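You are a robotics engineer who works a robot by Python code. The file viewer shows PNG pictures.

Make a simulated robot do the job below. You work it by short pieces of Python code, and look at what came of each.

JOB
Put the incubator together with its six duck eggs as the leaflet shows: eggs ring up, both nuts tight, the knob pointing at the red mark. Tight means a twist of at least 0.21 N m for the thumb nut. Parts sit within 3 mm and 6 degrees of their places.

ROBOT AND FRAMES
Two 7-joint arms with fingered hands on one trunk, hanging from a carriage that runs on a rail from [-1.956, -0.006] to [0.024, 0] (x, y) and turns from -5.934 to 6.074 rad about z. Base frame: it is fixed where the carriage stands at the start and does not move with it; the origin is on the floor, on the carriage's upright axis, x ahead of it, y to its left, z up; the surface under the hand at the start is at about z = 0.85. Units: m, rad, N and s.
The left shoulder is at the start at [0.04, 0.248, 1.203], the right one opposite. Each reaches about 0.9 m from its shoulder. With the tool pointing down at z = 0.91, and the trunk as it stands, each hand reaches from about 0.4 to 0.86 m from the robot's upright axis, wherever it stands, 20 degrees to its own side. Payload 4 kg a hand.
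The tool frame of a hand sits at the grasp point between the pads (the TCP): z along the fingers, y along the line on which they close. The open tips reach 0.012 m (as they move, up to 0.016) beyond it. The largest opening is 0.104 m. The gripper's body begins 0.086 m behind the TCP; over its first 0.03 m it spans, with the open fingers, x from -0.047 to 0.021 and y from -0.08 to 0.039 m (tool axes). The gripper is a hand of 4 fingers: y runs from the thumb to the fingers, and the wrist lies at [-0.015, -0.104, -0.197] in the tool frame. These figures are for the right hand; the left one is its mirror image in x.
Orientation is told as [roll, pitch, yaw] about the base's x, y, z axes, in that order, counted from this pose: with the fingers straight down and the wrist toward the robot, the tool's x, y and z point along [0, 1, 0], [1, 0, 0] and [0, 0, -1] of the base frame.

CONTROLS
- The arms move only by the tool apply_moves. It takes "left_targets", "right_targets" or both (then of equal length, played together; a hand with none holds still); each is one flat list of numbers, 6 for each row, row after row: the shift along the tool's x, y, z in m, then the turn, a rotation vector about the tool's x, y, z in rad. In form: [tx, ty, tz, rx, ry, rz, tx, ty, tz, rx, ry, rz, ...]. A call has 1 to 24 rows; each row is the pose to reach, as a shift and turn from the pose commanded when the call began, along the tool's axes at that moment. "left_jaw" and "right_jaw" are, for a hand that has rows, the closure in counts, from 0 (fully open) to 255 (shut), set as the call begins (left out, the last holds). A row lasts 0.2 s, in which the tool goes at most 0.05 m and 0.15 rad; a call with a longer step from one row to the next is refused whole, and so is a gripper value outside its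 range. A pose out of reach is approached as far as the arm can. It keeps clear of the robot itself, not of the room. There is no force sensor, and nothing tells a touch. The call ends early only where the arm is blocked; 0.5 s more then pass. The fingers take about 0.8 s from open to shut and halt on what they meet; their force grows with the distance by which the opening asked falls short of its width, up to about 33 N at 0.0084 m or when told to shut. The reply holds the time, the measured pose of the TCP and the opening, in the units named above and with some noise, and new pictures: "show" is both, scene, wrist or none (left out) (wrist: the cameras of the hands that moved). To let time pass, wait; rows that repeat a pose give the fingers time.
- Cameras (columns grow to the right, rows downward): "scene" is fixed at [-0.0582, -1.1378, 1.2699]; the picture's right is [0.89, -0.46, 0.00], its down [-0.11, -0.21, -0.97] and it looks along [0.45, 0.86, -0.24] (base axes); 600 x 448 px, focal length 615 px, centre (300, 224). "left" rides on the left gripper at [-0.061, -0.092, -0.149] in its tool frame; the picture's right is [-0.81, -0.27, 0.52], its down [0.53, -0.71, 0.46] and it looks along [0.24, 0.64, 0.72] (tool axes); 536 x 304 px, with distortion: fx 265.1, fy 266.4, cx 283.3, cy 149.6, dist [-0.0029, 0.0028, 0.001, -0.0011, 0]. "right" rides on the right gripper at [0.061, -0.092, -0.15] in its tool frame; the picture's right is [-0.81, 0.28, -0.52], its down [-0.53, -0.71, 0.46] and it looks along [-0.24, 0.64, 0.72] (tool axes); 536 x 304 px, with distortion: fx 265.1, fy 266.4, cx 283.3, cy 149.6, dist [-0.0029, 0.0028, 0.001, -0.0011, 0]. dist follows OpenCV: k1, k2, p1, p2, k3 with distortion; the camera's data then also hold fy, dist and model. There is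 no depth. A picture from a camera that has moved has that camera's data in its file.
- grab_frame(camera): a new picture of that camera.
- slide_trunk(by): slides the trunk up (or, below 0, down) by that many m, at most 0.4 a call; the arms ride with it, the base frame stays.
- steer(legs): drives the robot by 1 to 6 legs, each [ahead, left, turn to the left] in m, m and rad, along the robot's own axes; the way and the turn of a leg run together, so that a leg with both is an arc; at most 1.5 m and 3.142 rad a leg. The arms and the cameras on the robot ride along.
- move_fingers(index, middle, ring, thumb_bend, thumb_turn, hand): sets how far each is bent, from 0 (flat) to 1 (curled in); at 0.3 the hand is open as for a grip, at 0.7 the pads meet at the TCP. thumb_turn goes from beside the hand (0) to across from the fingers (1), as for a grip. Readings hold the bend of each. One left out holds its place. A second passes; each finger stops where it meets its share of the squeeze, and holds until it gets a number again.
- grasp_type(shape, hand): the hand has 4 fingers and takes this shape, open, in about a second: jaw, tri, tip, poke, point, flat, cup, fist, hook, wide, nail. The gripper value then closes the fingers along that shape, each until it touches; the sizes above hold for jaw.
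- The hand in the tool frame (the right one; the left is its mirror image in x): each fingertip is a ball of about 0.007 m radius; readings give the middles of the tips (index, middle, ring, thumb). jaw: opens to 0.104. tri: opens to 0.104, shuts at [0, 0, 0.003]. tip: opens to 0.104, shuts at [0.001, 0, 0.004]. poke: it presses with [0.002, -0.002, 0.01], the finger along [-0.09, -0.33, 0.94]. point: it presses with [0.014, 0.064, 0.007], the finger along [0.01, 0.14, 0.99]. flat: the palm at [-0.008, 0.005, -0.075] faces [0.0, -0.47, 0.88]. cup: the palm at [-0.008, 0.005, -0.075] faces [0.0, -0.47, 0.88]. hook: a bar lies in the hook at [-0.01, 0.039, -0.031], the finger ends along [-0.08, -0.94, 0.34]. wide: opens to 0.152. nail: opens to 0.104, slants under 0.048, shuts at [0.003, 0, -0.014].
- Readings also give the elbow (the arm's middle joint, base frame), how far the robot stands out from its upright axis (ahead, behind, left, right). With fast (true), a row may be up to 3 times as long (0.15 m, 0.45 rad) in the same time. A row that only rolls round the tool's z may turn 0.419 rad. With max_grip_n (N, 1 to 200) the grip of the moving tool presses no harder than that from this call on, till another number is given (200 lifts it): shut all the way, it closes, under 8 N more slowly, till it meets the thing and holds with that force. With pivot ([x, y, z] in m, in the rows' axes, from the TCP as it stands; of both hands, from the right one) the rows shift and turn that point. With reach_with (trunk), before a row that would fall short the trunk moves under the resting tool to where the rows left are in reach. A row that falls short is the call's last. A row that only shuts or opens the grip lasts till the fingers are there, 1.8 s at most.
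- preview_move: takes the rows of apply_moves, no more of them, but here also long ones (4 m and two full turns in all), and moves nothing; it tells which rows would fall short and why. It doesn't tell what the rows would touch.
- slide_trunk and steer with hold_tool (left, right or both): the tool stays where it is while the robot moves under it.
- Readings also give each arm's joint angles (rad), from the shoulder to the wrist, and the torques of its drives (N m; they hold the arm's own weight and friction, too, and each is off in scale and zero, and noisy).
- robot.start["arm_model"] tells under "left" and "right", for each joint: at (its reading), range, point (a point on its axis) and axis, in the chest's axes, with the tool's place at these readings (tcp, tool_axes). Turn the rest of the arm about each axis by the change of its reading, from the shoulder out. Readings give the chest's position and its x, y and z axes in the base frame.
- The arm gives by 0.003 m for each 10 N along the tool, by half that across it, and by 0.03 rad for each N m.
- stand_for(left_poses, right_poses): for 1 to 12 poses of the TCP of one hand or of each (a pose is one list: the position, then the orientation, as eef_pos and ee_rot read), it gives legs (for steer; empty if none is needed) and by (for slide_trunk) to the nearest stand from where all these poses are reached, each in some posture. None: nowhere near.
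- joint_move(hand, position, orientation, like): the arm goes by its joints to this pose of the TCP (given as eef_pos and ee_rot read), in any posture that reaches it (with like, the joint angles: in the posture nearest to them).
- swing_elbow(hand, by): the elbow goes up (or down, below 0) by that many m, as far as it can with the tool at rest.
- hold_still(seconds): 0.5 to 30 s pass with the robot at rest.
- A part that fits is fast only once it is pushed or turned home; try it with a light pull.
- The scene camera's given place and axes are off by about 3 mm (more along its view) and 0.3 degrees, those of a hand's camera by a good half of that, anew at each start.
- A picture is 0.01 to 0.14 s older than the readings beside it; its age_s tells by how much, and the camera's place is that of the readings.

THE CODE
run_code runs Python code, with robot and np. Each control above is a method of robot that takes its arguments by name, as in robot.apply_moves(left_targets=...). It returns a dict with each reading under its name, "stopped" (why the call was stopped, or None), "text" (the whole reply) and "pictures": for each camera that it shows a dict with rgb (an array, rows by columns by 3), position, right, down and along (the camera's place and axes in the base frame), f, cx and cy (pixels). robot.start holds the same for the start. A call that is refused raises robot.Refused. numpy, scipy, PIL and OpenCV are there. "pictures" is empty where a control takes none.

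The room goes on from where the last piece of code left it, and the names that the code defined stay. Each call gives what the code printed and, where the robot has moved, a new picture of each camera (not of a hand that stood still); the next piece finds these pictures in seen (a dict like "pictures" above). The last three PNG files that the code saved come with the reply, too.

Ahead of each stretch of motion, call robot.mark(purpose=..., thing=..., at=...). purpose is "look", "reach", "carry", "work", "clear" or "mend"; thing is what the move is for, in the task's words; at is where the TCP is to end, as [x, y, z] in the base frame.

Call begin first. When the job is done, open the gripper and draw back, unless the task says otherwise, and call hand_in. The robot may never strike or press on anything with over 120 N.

Request:
begin()

```text
The code runs in /workdir/runs/start0.
time: 0.0
left_eef_pos: [0.5528, 0.3216, 1.1312]
left_ee_rot: [-0.001, 0.0, 0.0]
left_width: 0.1033
left_shape: jaw
left_bend: [0.3, 0.3, 0.3, 0.3, 0.97]
left_fingertips: [[-0.0061, 0.0583, 0.0027], [0.0107, 0.0592, 0.0036], [0.0284, 0.0593, 0.0001], [0.0, -0.0592, 0.0017]]
left_joint angles: [0.927, 0.867, -0.374, 1.93, 0.929, -1.782, 0.524]
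left_joint torques: [15.64, 5.16, 6.32, 4.01, -0.14, 0.78, -0.14]
left_elbow: [0.2336, 0.4882, 1.0931]
right_eef_pos: [0.6318, -0.0764, 1.1898]
right_ee_rot: [0.0, -0.001, 0.001]
right_width: 0.1036
right_shape: jaw
right_bend: [0.3, 0.3, 0.3, 0.3, 0.97]
right_fingertips: [[0.0059, 0.0576, 0.0037], [-0.011, 0.0584, 0.0047], [-0.0282, 0.059, -0.0005], [0.0, -0.0587, 0.002]]
right_joint angles: [1.794, 0.463, -1.377, 1.466, -1.944, 1.527, -2.168]
right_joint torques: [19.88, 0.68, 9.76, -0.79, -0.7, -0.32, -0.01]
right_elbow: [0.3343, -0.3636, 1.2737]
trunk travel left (down, up): [-0.325, 0.438]
robot x, y, heading: [0.0014, 0.0018, -0.002]
stands out: [0.708, 0.094, 0.571, 0.441]
chest position: [-0.0003, -0.0002, 1.2029]
chest axes: [[1.0, 0.0, 0.0], [0.0, 1.0, 0.0], [0.0, 0.0, 1.0]]
at 0 s; pictures: scene, right, left
```

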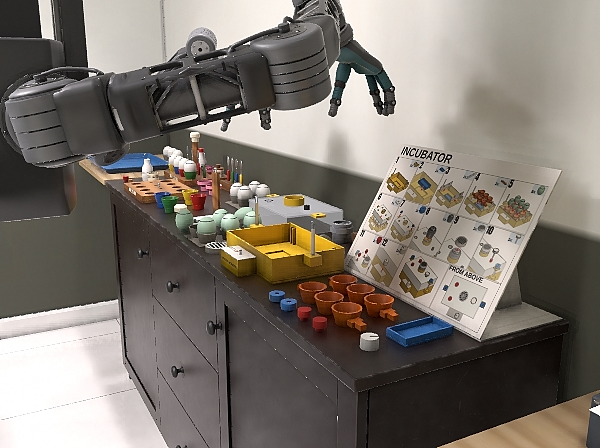

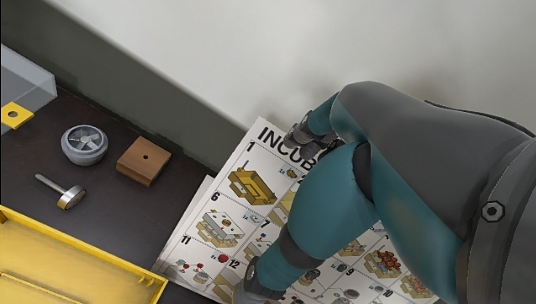

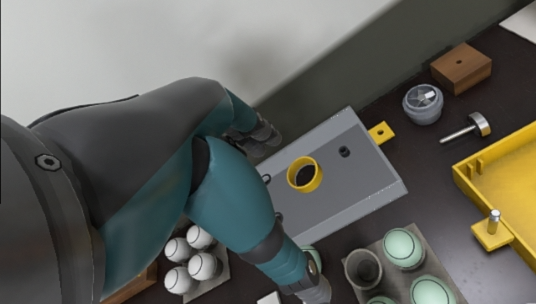

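```python
import numpy as np, cv2, json
from PIL import Image
print(robot.start.keys())
print({k:(v if k!='pictures' else None) for k,v in robot.start.items() if k not in('text',)})
P=robot.start['pictures']
for c in P: print(c,{k:v for k,v in P[c].items() if k!='rgb'})
def up(img,box=None,s=3,name='a.png'):
    if box: img=img[box[1]:box[3],box[0]:box[2]]
    Image.fromarray(img).resize((int(img.shape[1]*s),int(img.shape[0]*s)),Image.LANCZOS).save(name)
up(P['scene']['rgb'],(340,135,570,350),5,'a.png')
up(P['scene']['rgb'],(100,120,460,360),4,'b.png')
```

```text
dict_keys(['stopped', 'text', 'time', 'left_eef_pos', 'left_ee_rot', 'left_width', 'left_shape', 'left_bend', 'left_fingertips', 'left_joint angles', 'left_joint torques', 'left_elbow', 'right_eef_pos', 'right_ee_rot', 'right_width', 'right_shape', 'right_bend', 'right_fingertips', 'right_joint angles', 'right_joint torques', 'right_elbow', 'trunk travel left (down, up)', 'robot x, y, heading', 'stands out', 'chest position', 'chest axes', 'pictures', 'arm_model'])
{'stopped': None, 'time': 0.0, 'left_eef_pos': [0.5528, 0.3216, 1.1312], 'left_ee_rot': [-0.001, 0.0, 0.0], 'left_width': 0.1033, 'left_shape': 'jaw', 'left_bend': [0.3, 0.3, 0.3, 0.3, 0.97], 'left_fingertips': [[-0.0061, 0.0583, 0.0027], [0.0107, 0.0592, 0.0036], [0.0284, 0.0593, 0.0001], [0.0, -0.0592, 0.0017]], 'left_joint angles': [0.927, 0.867, -0.374, 1.93, 0.929, -1.782, 0.524], 'left_joint torques': [15.64, 5.16, 6.32, 4.01, -0.14, 0.78, -0.14], 'left_elbow': [0.2336, 0.4882, 1.0931], 'right_eef_pos': [0.6318, -0.0764, 1.1898], 'right_ee_rot': [0.0, -0.001, 0.001], 'right_width': 0.1036, 'right_shape': 'jaw', 'right_bend': [0.3, 0.3, 0.3, 0.3, 0.97], 'right_fingertips': [[0.0059, 0.0576, 0.0037], [-0.011, 0.0584, 0.0047], [-0.0282, 0.059, -0.0005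], [0.0, -0.0587, 0.002]], 'right_joint angles': [1.794, 0.463, -1.377, 1.466, -1.944, 1.527, -2.168], 'right_joint torques': [19.88, 0.68, 9.76, -0.79, -0.7, -0.32, -0.01], 'right_elbow': [0.3343, -0.3636, 1.2737], 'trunk travel left (down, up)': [-0.325, 0.438], 'robot x, y, heading': [0.0014, 0.0018, -0.002], 'stands out': [0.708, 0.094, 0.571, 0.441], 'chest position': [-0.0003, -0.0002, 1.2029], 'chest axes': [[1.0, 0.0, 0.0], [0.0, 1.0, 0.0], [0.0, 0.0, 1.0]], 'pictures': None, 'arm_model': {'left': {'at': [0.92694, 0.86725, -0.3728, 1.92964, 0.92921, -1.78233, 0.52308], 'range': [[-1.15192, 2.96706], [-0.40143, 2.56563], [-2.56563, 2.56563], [0.03491, 2.51327], [-2.86234, 2.86234], [-2.00713, 2.00713], [-3.00197, 3.00197]], 'point': [[0.04, 0.1765, 0.0], [0.04, 0.2483, 0.0], [0.0904, 0.3225, -0.0378], [0.2319, 0.4884, -0.1082], [0.3171, 0.4529, -0.0369], [0.4485, 0.3362, 0.125], [0.4816, 0.3362, 0.0811]], 'axis': [[0.0, -1.0, 0.0], [0.6003, 0.0, 0.7998], [-0.5174, -0.7625, 0.3884], [0.3493, -0.6025, -0.7176], [-0.5498, 0.4884, -0.6776], [-0.3988, -0.8663, -0.3008], [-0.6021, 0.0, 0.7984]], 'slides': [False, False, False, False, False, False, False], 'tcp': [0.553, 0.3212, -0.0722], 'tool_axes': [[0.0, 1.0, 0.0], [1.0, 0.0, 0.0004], [0.0004, 0.0, -1.0]]}, 'right': {'at': [1.79333, 0.46199, -1.37741, 1.4652, -1.94482, 1.52769, -2.16718], 'range': [[-1.15192, 2.96706], [-0.40143, 2.56563], [-2.56563, 2.56563], [0.03491, 2.51327], [-2.86234, 2.86234], [-2.00713, 2.00713], [-3.00197, 3.00197]], 'point': [[0.04, -0.1765, 0.0], [0.04, -0.2483, 0.0], [0.125, -0.2917, 0.0193], [0.3351, -0.3659, 0.0729], [0.4139, -0.2894, 0.1121], [0.5272, -0.0918, 0.1846], [0.5603, -0.0918, 0.1407]], 'axis': [[0.0, -1.0, 0.0], [0.2207, 0.0, -0.9753], [0.8731, -0.4458, 0.1976], [-0.3002, -0.1721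, 0.9382], [0.4741, 0.8266, 0.3033], [-0.6608, 0.5617, -0.4978], [0.6017, 0.0001, -0.7987]], 'slides': [False, False, False, False, False, False, False], 'tcp': [0.6316, -0.0768, -0.0126], 'tool_axes': [[-0.0001, 1.0, 0.0001], [1.0, 0.0001, -0.0001], [-0.0001, 0.0001, -1.0]]}}}
scene {'position': array([-0.0582, -1.1378,  1.2699]), 'right': array([ 0.8879, -0.46  ,  0.    ]), 'down': array([-0.1107, -0.2137, -0.9706]), 'along': array([ 0.4465,  0.8618, -0.2407]), 'f': 615.4, 'cx': 300.0, 'cy': 224.0, 'age_s': 0.048}
right {'position': array([ 0.5418, -0.0167,  1.3428]), 'right': array([ 0.2758, -0.8098,  0.5179]), 'down': array([-0.7126, -0.5338, -0.4553]), 'along': array([ 0.6451, -0.2434, -0.7242]), 'f': 265.1, 'cx': 283.3, 'cy': 149.6, 'fy': 266.4, 'dist': array([-0.0029,  0.0028,  0.001 , -0.0011,  0.    ]), 'model': 'radial', 'age_s': 0.024}
left {'position': array([0.4614, 0.2603, 1.2799]), 'right': array([-0.2753, -0.8101, -0.5176]), 'down': array([-0.7121,  0.5336, -0.4563]), 'along': array([ 0.6458,  0.243 , -0.7238]), 'f': 265.1, 'cx': 283.3, 'cy': 149.6, 'fy': 266.4, 'dist': array([-0.0029,  0.0028,  0.001 , -0.0011,  0.    ]), 'model': 'radial', 'age_s': 0.05}
at 0 s; pictures: a.png, b.png
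```

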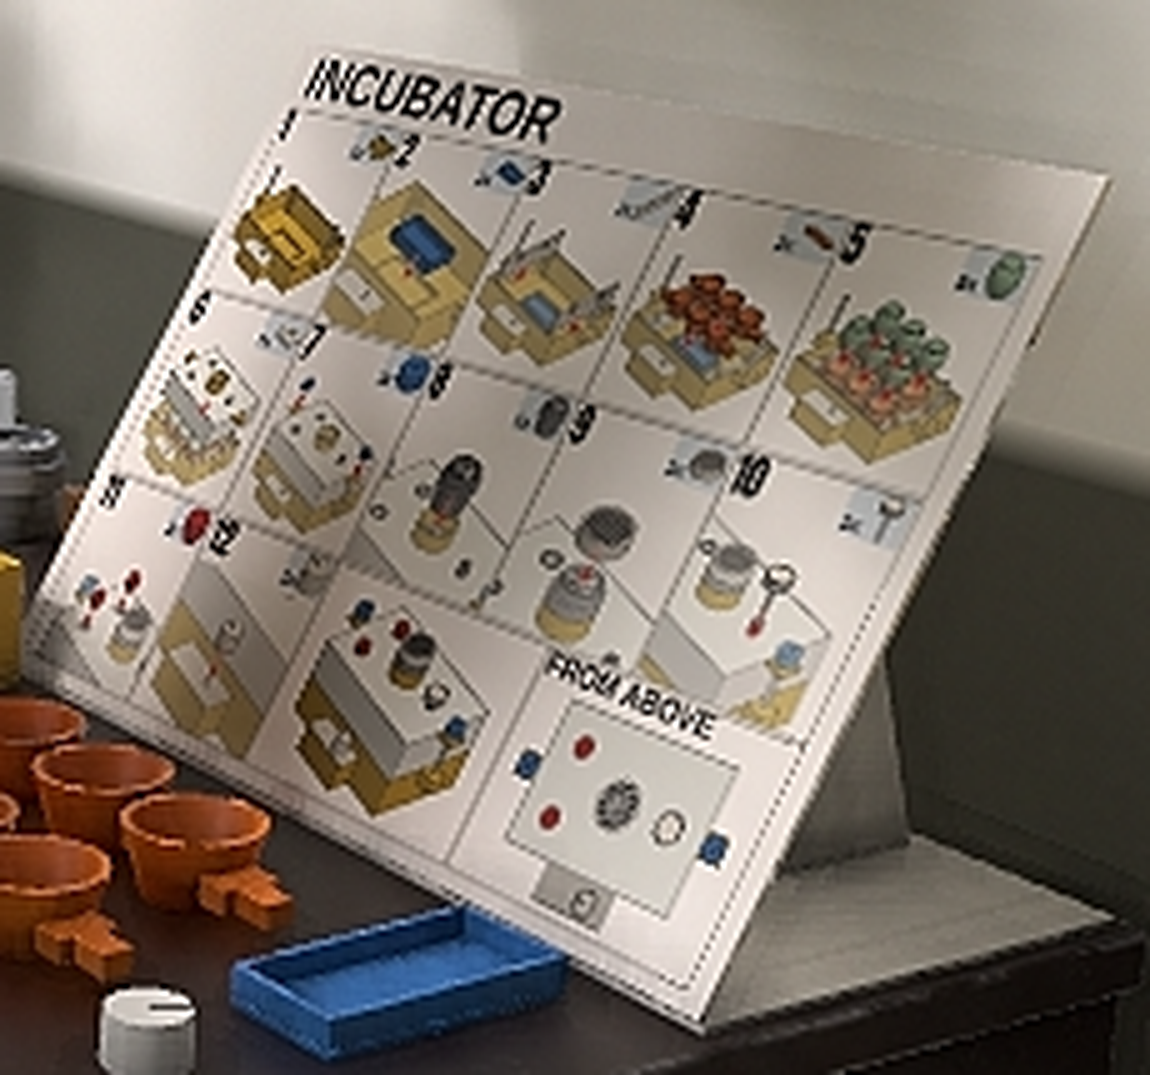

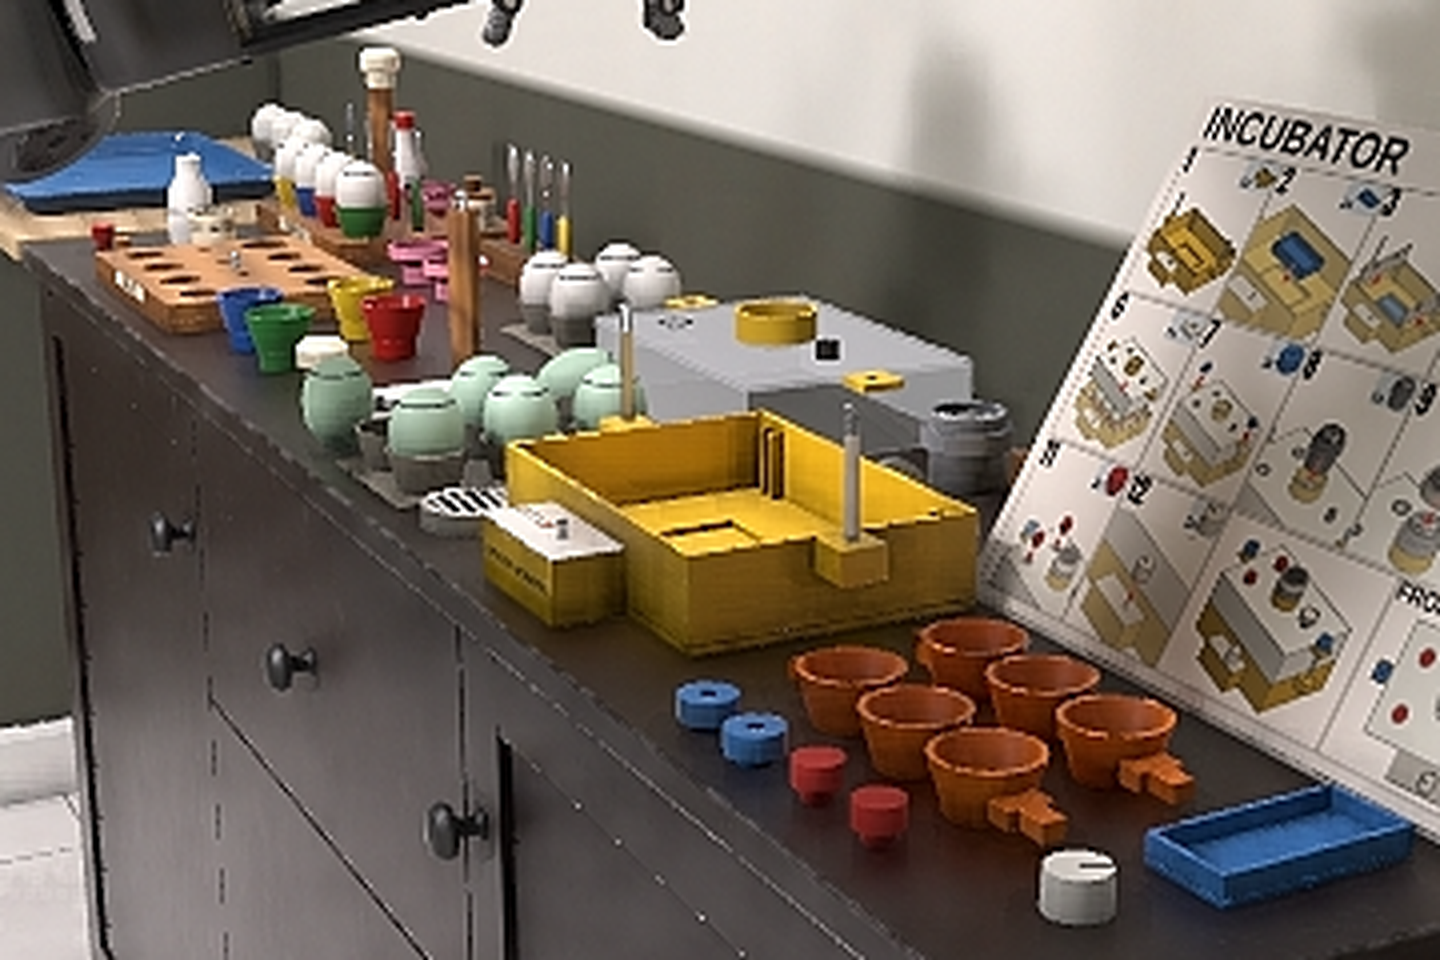

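```python
def grab(cam,n=6):
    fr=[robot.grab_frame(camera=cam) for _ in range(n)]
    p=dict(fr[-1]['pictures'][cam]) if 'pictures' in fr[-1] else dict(fr[-1])
    a=np.mean([ (f['pictures'][cam]['rgb'] if 'pictures' in f else f['rgb']).astype(float) for f in fr],0)
    p['rgb']=np.clip(a+.5,0,255).astype(np.uint8)
    return p
r=robot.grab_frame(camera='scene'); print(r.keys()); print(r.get('text'))
S0=grab('scene',8); L0=grab('left',8); R0=grab('right',8)
print(robot.grab_frame(camera='scene').get('time'))
up(L0['rgb'],None,3,'a.png'); up(R0['rgb'],None,3,'b.png'); up(S0['rgb'],(160,170,380,300),7,'c.png')
```

```text
dict_keys(['stopped', 'text', 'taken', 'pictures'])
taken
None
at 0 s; pictures: a.png, b.png, c.png
```

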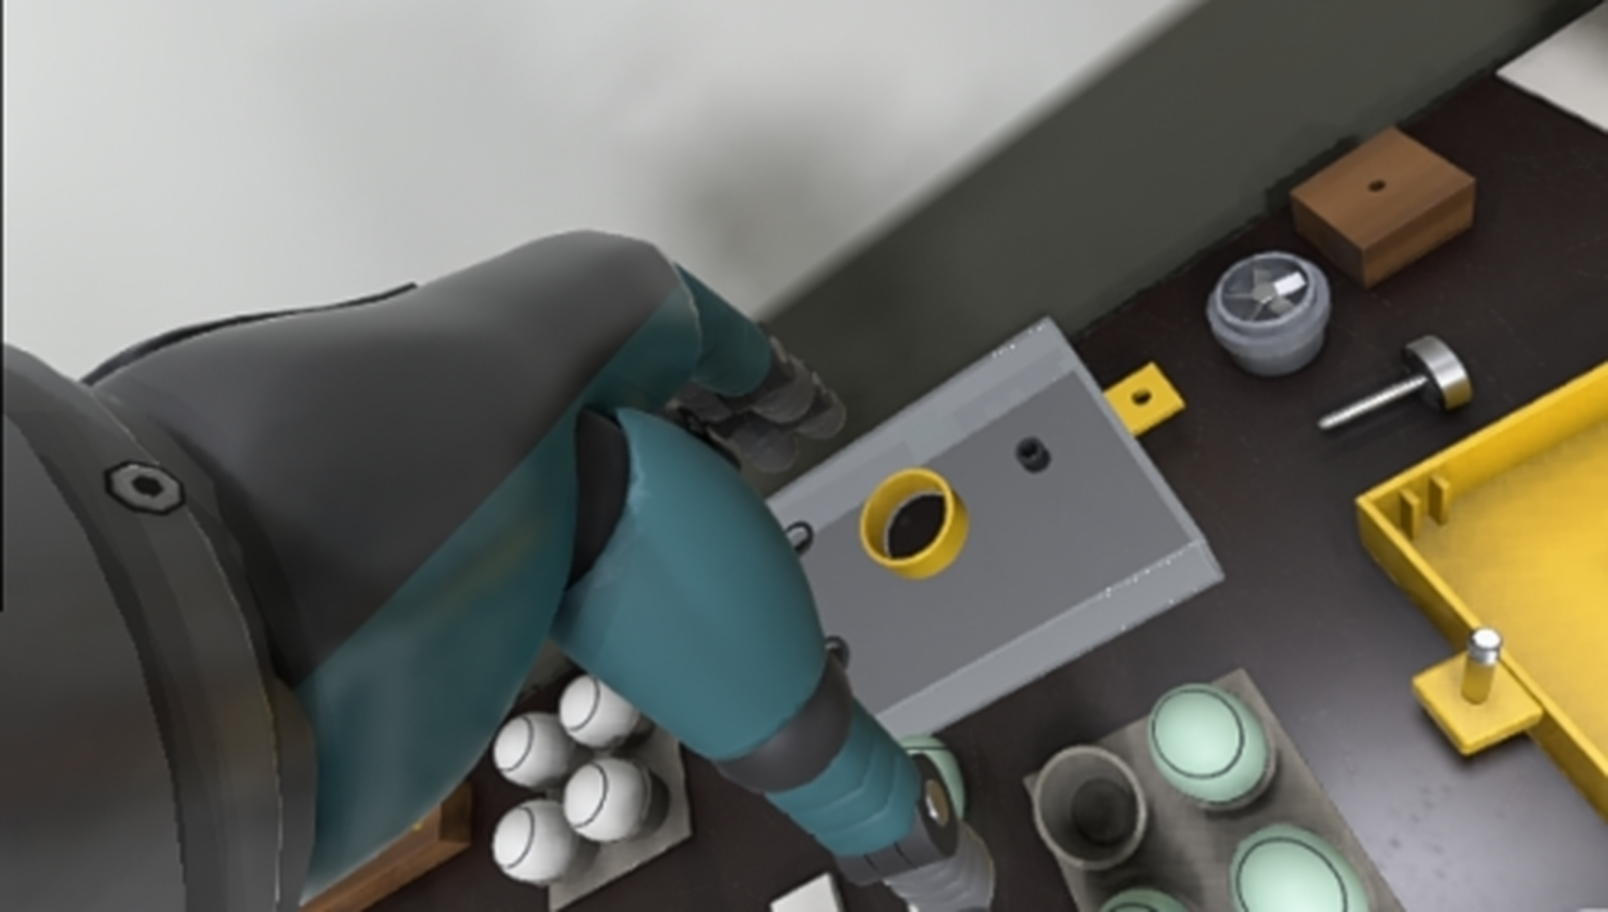

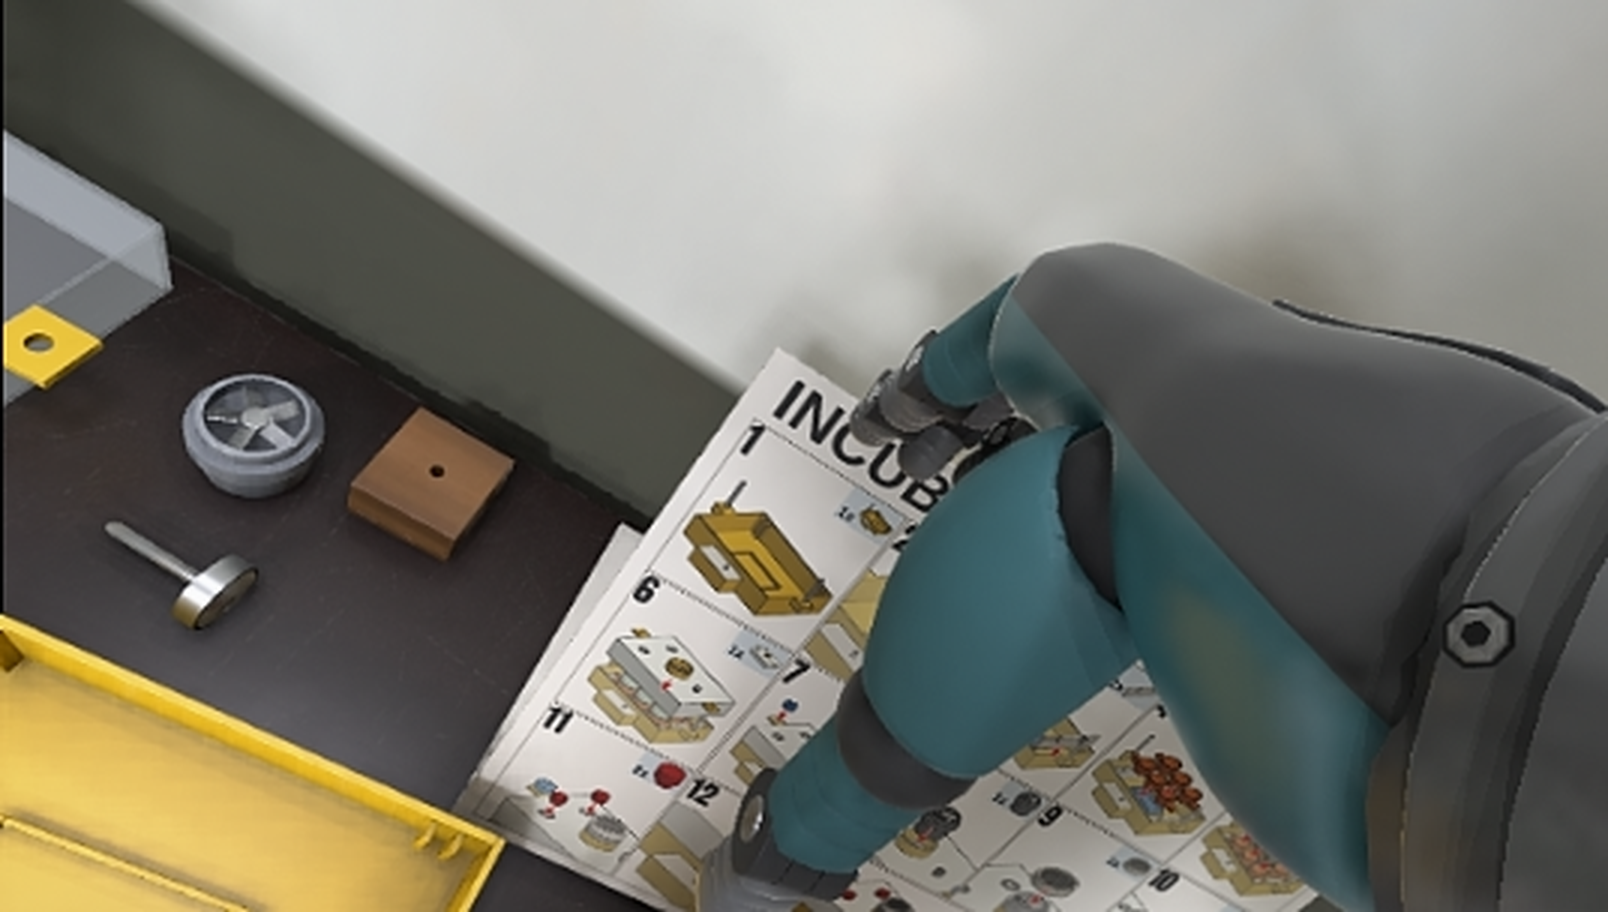

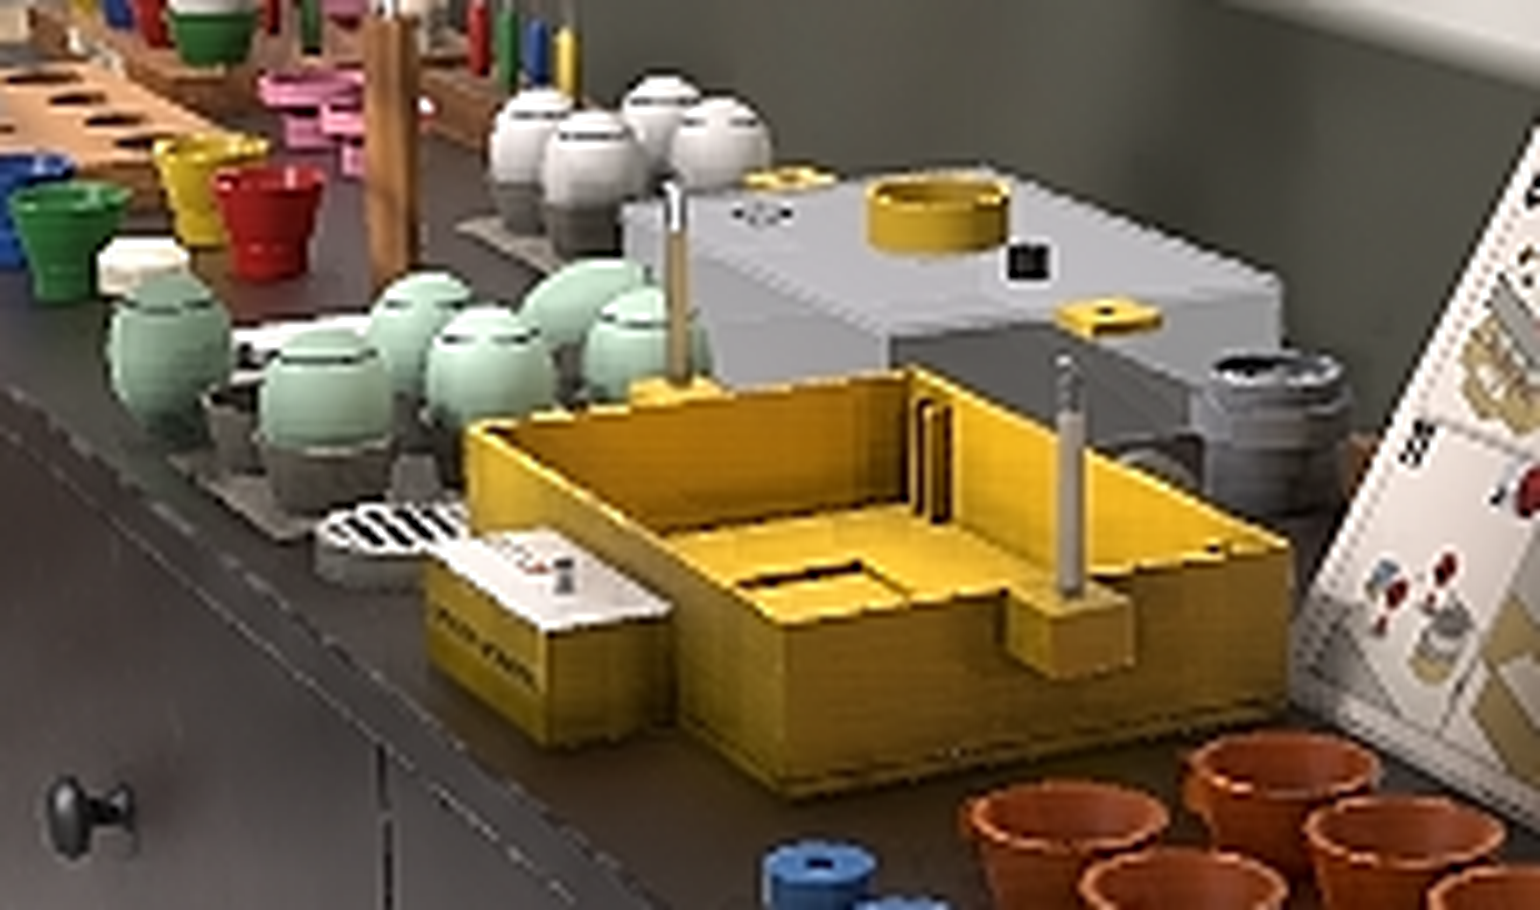

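```python
from scipy.spatial.transform import Rotation as Rot
from scipy.optimize import least_squares
from PIL import ImageDraw
np.set_printoptions(precision=4,suppress=True,linewidth=160)
def Kof(p): return np.array([[p['f'],0,p['cx']],[0,p.get('fy',p['f']),p['cy']],[0,0,1.]])
def Dof(p): return np.array(p.get('dist',np.zeros(5)),float)
def Rof(p):
    M=np.array([p['right'],p['down'],p['along']],float); u,s,v=np.linalg.svd(M); return u@v
def ray(p,uv):
    n=cv2.undistortPoints(np.array(uv,float).reshape(-1,1,2),Kof(p),Dof(p)).reshape(-1,2)
    d=np.c_[n,np.ones(len(n))]@Rof(p); d/=np.linalg.norm(d,axis=1)[:,None]
    return d[0] if np.ndim(uv)==1 else d
def onz(p,uv,z):
    d=ray(p,uv); o=np.array(p['position'])
    if d.ndim==1: return o+d*(z-o[2])/d[2]
    return o+d*((z-o[2])/d[:,2])[:,None]
def proj(p,X):
    X=np.array(X,float); s=X.shape; Y=(X.reshape(-1,3)-p['position'])@Rof(p).T
    x=Y[:,0]/Y[:,2]; y=Y[:,1]/Y[:,2]; k1,k2,p1,p2,k3=Dof(p); r2=np.minimum(x*x+y*y,4)
    g=1+k1*r2+k2*r2*r2
    xd=x*g+2*p1*x*y+p2*(r2+2*x*x); yd=y*g+p1*(r2+2*y*y)+2*p2*x*y
    K=Kof(p); uv=np.c_[K[0,0]*xd+K[0,2],K[1,1]*yd+K[1,2]]; uv[Y[:,2]<=0.005]=-1e4
    return uv.reshape(s[:-1]+(2,))
def tri(*obs):
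    A=np.zeros((3,3)); b=np.zeros(3)
    for p,uv in obs:
        d=ray(p,uv); M=np.eye(3)-np.outer(d,d); A+=M; b+=M@p['position']
    X=np.linalg.solve(A,b)
    return X,[np.round(proj(p,X)-uv,1).tolist() for p,uv in obs]
def crop(p,box,s=6,name='a.png',pts=None,lines=None,gamma=1.0,grid=10):
    # enlarged crop with pixel ticks (pixel-centre coordinates)
    x0,y0,x1,y1=[int(v) for v in box]; H,W=p['rgb'].shape[:2]; x0=max(x0,0);y0=max(y0,0);x1=min(x1,W);y1=min(y1,H)
    img=p['rgb'][y0:y1,x0:x1]
    if gamma!=1: img=(255*(img/255.)**gamma).astype(np.uint8)
    im=Image.fromarray(img).resize((int((x1-x0)*s),int((y1-y0)*s)),Image.BICUBIC); d=ImageDraw.Draw(im)
    T=lambda u,v:((u-x0+.5)*s,(v-y0+.5)*s)
    if grid:
        for u in range((x0//grid+1)*grid,x1,grid):
            a=T(u,y0)[0]; d.line([(a,0),(a,8)],fill=(255,0,255)); d.text((a+2,8),str(u),fill=(255,0,255))
            for v in range((y0//grid+1)*grid,y1,grid):
                b=T(u,v)[1]; d.point([(a,b),(a+1,b),(a-1,b),(a,b+1),(a,b-1)],fill=(255,0,255))
        for v in range((y0//grid+1)*grid,y1,grid):
            b=T(x0,v)[1]; d.line([(0,b),(8,b)],fill=(255,0,255)); d.text((10,b-5),str(v),fill=(255,0,255))
    if pts is not None:
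        for q in proj(p,np.array(pts).reshape(-1,3)):
            a,b=T(*q); d.line([(a-5,b),(a+5,b)],fill=(0,255,255)); d.line([(a,b-5),(a,b+5)],fill=(0,255,255))
    if lines is not None:
        for L in lines:
            q=proj(p,np.array(L))
            if (q>-5000).all(): d.line([T(*w) for w in q],fill=(0,255,0))
    if name: im.save(name)
    return im
def ortho(p,xr,yr,z,ppm=3000,name='a.png',step=0.02,gamma=1.0,lines=None):
    # top view: up = +x, left = +y
    H=int((xr[1]-xr[0])*ppm); W=int((yr[1]-yr[0])*ppm)
    X=xr[1]-(np.arange(H)+.5)/ppm; Y=yr[1]-(np.arange(W)+.5)/ppm
    G=np.stack([np.repeat(X[:,None],W,1),np.repeat(Y[None],H,0),np.full((H,W),z)],-1)
    uv=proj(p,G).astype(np.float32); img=cv2.remap(p['rgb'],uv[...,0],uv[...,1],cv2.INTER_CUBIC)
    if gamma!=1: img=(255*(img/255.)**gamma).astype(np.uint8)
    im=Image.fromarray(img); d=ImageDraw.Draw(im)
    if step:
        xs=np.arange(np.ceil(xr[0]/step)*step,xr[1],step); ys=np.arange(np.ceil(yr[0]/step)*step,yr[1],step)
        for x in xs:
            b=(xr[1]-x)*ppm; d.text((2,b-5),'%.3f'%x,fill=(255,0,255))
            for y in ys:
                a=(yr[1]-y)*ppm; d.line([(a-2,b),(a+2,b)],fill=(255,0,255)); d.line([(a,b-2),(a,b+2)],fill=(255,0,255))
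        for y in ys: d.text(((yr[1]-y)*ppm-14,2),'%.3f'%y,fill=(255,0,255))
    if lines is not None:
        for L in lines: d.line([((yr[1]-q[1])*ppm,(xr[1]-q[0])*ppm) for q in L],fill=(0,255,0))
    if name: im.save(name)
    return im
def u3(x,y,s=3,o=(0,0)): return np.array([o[0]+x/s-.5,o[1]+y/s-.5])
# common points
print('lid tab hole',tri((L0,u3(1141,398)),(R0,u3(38,343)),(S0,u3(1105,311,7,(160,170)))))
print('block hole',tri((L0,u3(1376,186)),(R0,u3(437,470))))
print('fan hub',tri((L0,u3(1264,296)),(R0,u3(257,416))))
print('therm tip',tri((L0,u3(1323,424)),(R0,u3(108,527))))
print('base far-left top',tri((L0,u3(1358,498)),(S0,u3(908,369,7,(160,170)))))
print('base far-right top',tri((R0,u3(503,841)),(S0,u3(1290,543,7,(160,170)))))
print('left stud top',tri((L0,u3(1486,639)),(S0,u3(673,185,7,(160,170)))))
print('leaflet TL',tri((R0,u3(778,347)),(S0,u3(312,47,5,(340,135)))))
print('block bottom corner',tri((L0,u3(1368,289)),(R0,u3(348,515))))
print('lid corner bottom',tri((L0,u3(1050,385)),(R0,u3(172,288))))
for nm,uv,z in [('base near right bottom',u3(790,800,7,(160,170)),.85),('base far right bottom',u3(1288,712,7,(160,170)),.85),('knob',(369,346),.85),('tray',(406,346),.85),('tray2',(453,333),.85),('nut1',(277,299),.85),('nut2',(288,308),.85),('plug1',(304,319),.85),('plug2',(320,329),.85),('table corner',(355,381),.85),('table far corner',(569,318),.85),('grille',(217,250),.85),('egg',(184,232),.85),('leaf BR',(481,341),.85)]:
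    print(nm,onz(S0,uv,z))
ortho(S0,(0.35,0.85),(-0.6,0.5),0.86,1400,'a.png',0.05)
ortho(L0,(0.45,0.9),(-0.1,0.5),0.86,2400,'b.png',0.05)
```

```text
lid tab hole (array([0.7053, 0.2237, 0.9112]), [[1.1, 1.5], [-4.9, 0.1], [2.5, -0.5]])
block hole (array([0.7616, 0.0582, 0.8871]), [[0.1, 0.1], [0.0, -0.1]])
fan hub (array([0.7342, 0.1406, 0.8954]), [[-0.3, -0.2], [-0.1, 0.3]])
therm tip (array([0.6634, 0.1572, 0.8722]), [[0.6, 0.4], [0.2, -0.7]])
base far-left top (array([0.6008, 0.1801, 0.9117]), [[1.5, 4.7], [2.2, -1.0]])
base far-right top (array([ 0.6037, -0.0701,  0.9097]), [[-2.7, 2.0], [1.8, -0.3]])
left stud top (array([0.5182, 0.1953, 0.9814]), [[2.1, 5.8], [2.0, -0.6]])
leaflet TL (array([ 0.7608, -0.0463,  1.1187]), [[-2.5, 1.7], [1.3, -1.1]])
block bottom corner (array([0.7303, 0.0858, 0.8509]), [[0.9, 0.5], [0.2, -0.9]])
lid corner bottom (array([0.8167, 0.2572, 0.8184]), [[1.4, 0.9], [0.3, -1.9]])
base near right bottom [ 0.438  -0.0576  0.85  ]
base far right bottom [ 0.609  -0.0547  0.85  ]
knob [ 0.4499 -0.3933  0.85  ]
tray [ 0.5017 -0.4202  0.85  ]
tray2 [ 0.6009 -0.4157  0.85  ]
nut1 [ 0.4095 -0.1401  0.85  ]
nut2 [ 0.4077 -0.1908  0.85  ]
plug1 [ 0.4097 -0.2498  0.85  ]
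plug2 [ 0.4135 -0.3003  0.85  ]
table corner [ 0.3697 -0.479   0.85  ]
table far corner [ 0.8246 -0.4597  0.85  ]
grille [0.4219 0.2259 0.85  ]
egg [0.4021 0.4299 0.85  ]
leaf BR [ 0.6198 -0.4605  0.85  ]
at 0 s; pictures: a.png, b.png
```

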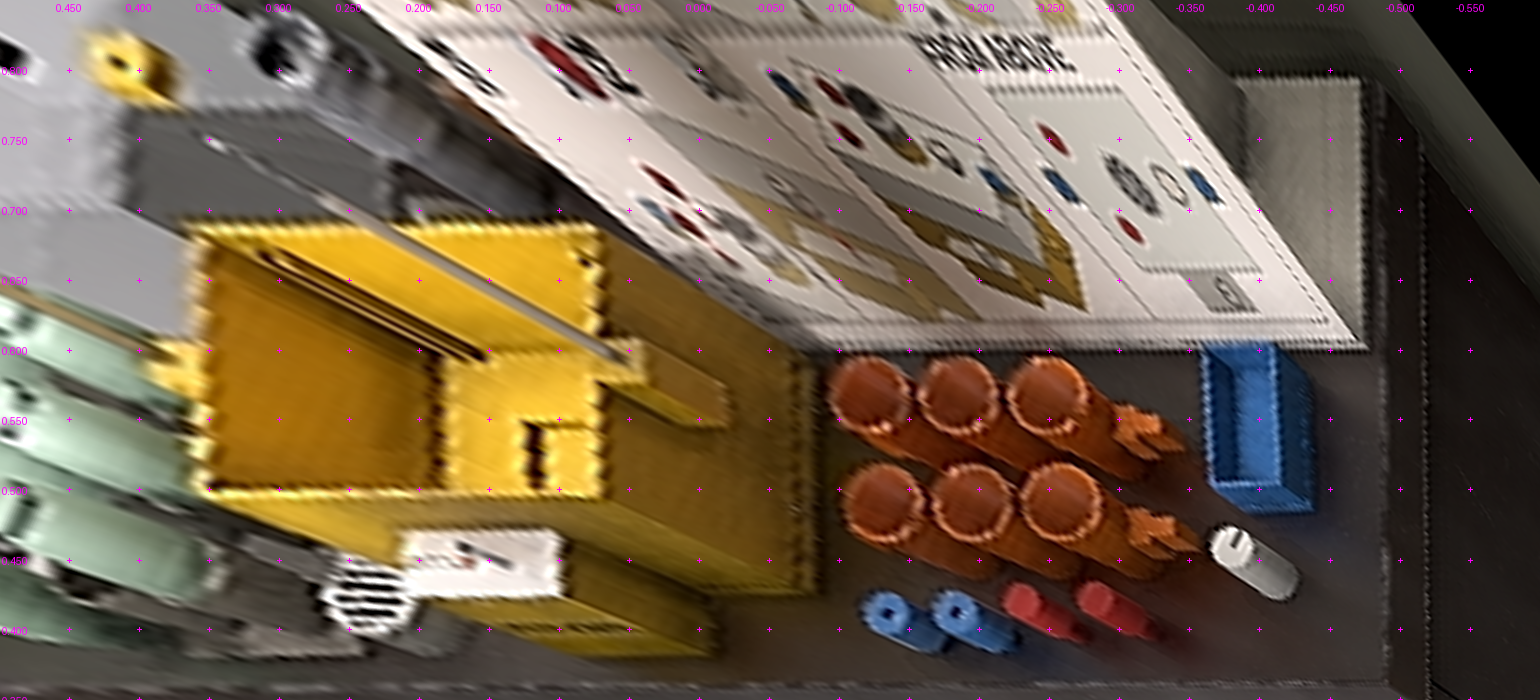

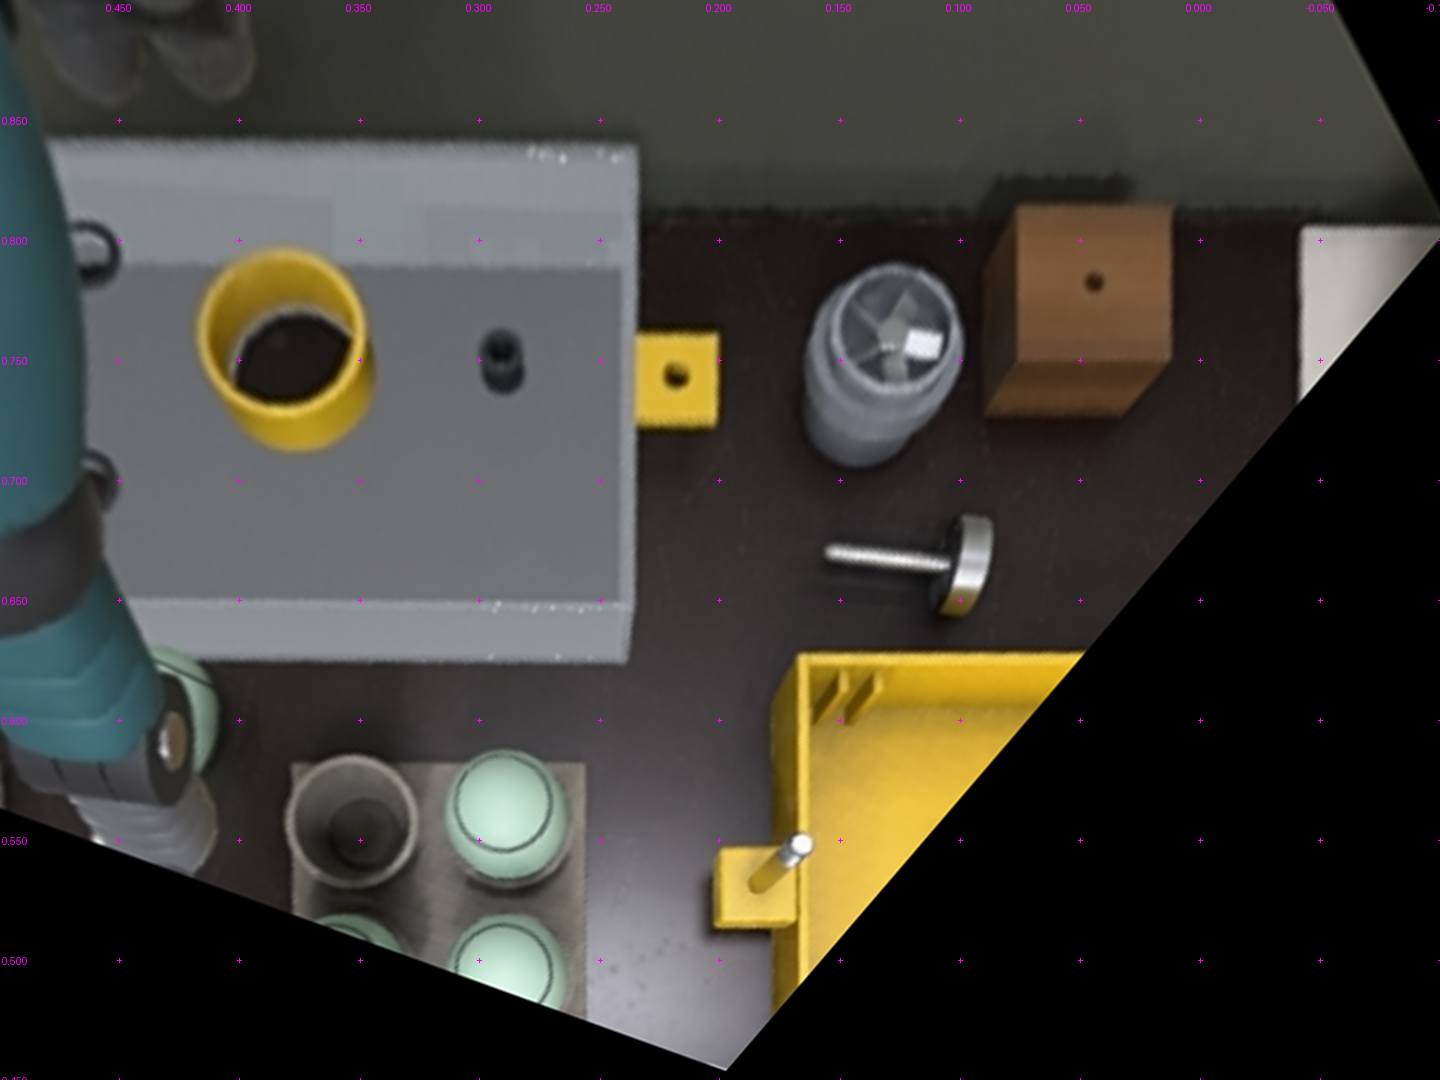

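```python
def plane_view(p,O,U,V,w,h,ppm=3500,name='a.png',gamma=1.):
    W=int(w*ppm);H=int(h*ppm)
    G=np.array(O)+((np.arange(W)+.5)/ppm)[None,:,None]*np.array(U)+((np.arange(H)+.5)/ppm)[:,None,None]*np.array(V)
    uv=proj(p,G).astype(np.float32); img=cv2.remap(p['rgb'],uv[...,0],uv[...,1],cv2.INTER_CUBIC)
    if gamma!=1: img=(255*(img/255.)**gamma).astype(np.uint8)
    if name: Image.fromarray(img).save(name)
    return img
LO=np.array([0.761,-0.044,1.119]); LV=np.array([0.612,-0.044,0.856])-LO; LV/=np.linalg.norm(LV); LU=np.array([0,-1.,0])
plane_view(S0,LO,LU,LV,0.44,0.31,3500,'a.png'); plane_view(R0,LO,LU,LV,0.44,0.31,3500,'b.png')
crop(S0,(165,190,265,260),14,'c.png',grid=0)
```

```text
at 0 s; pictures: a.png, b.png, c.png
```

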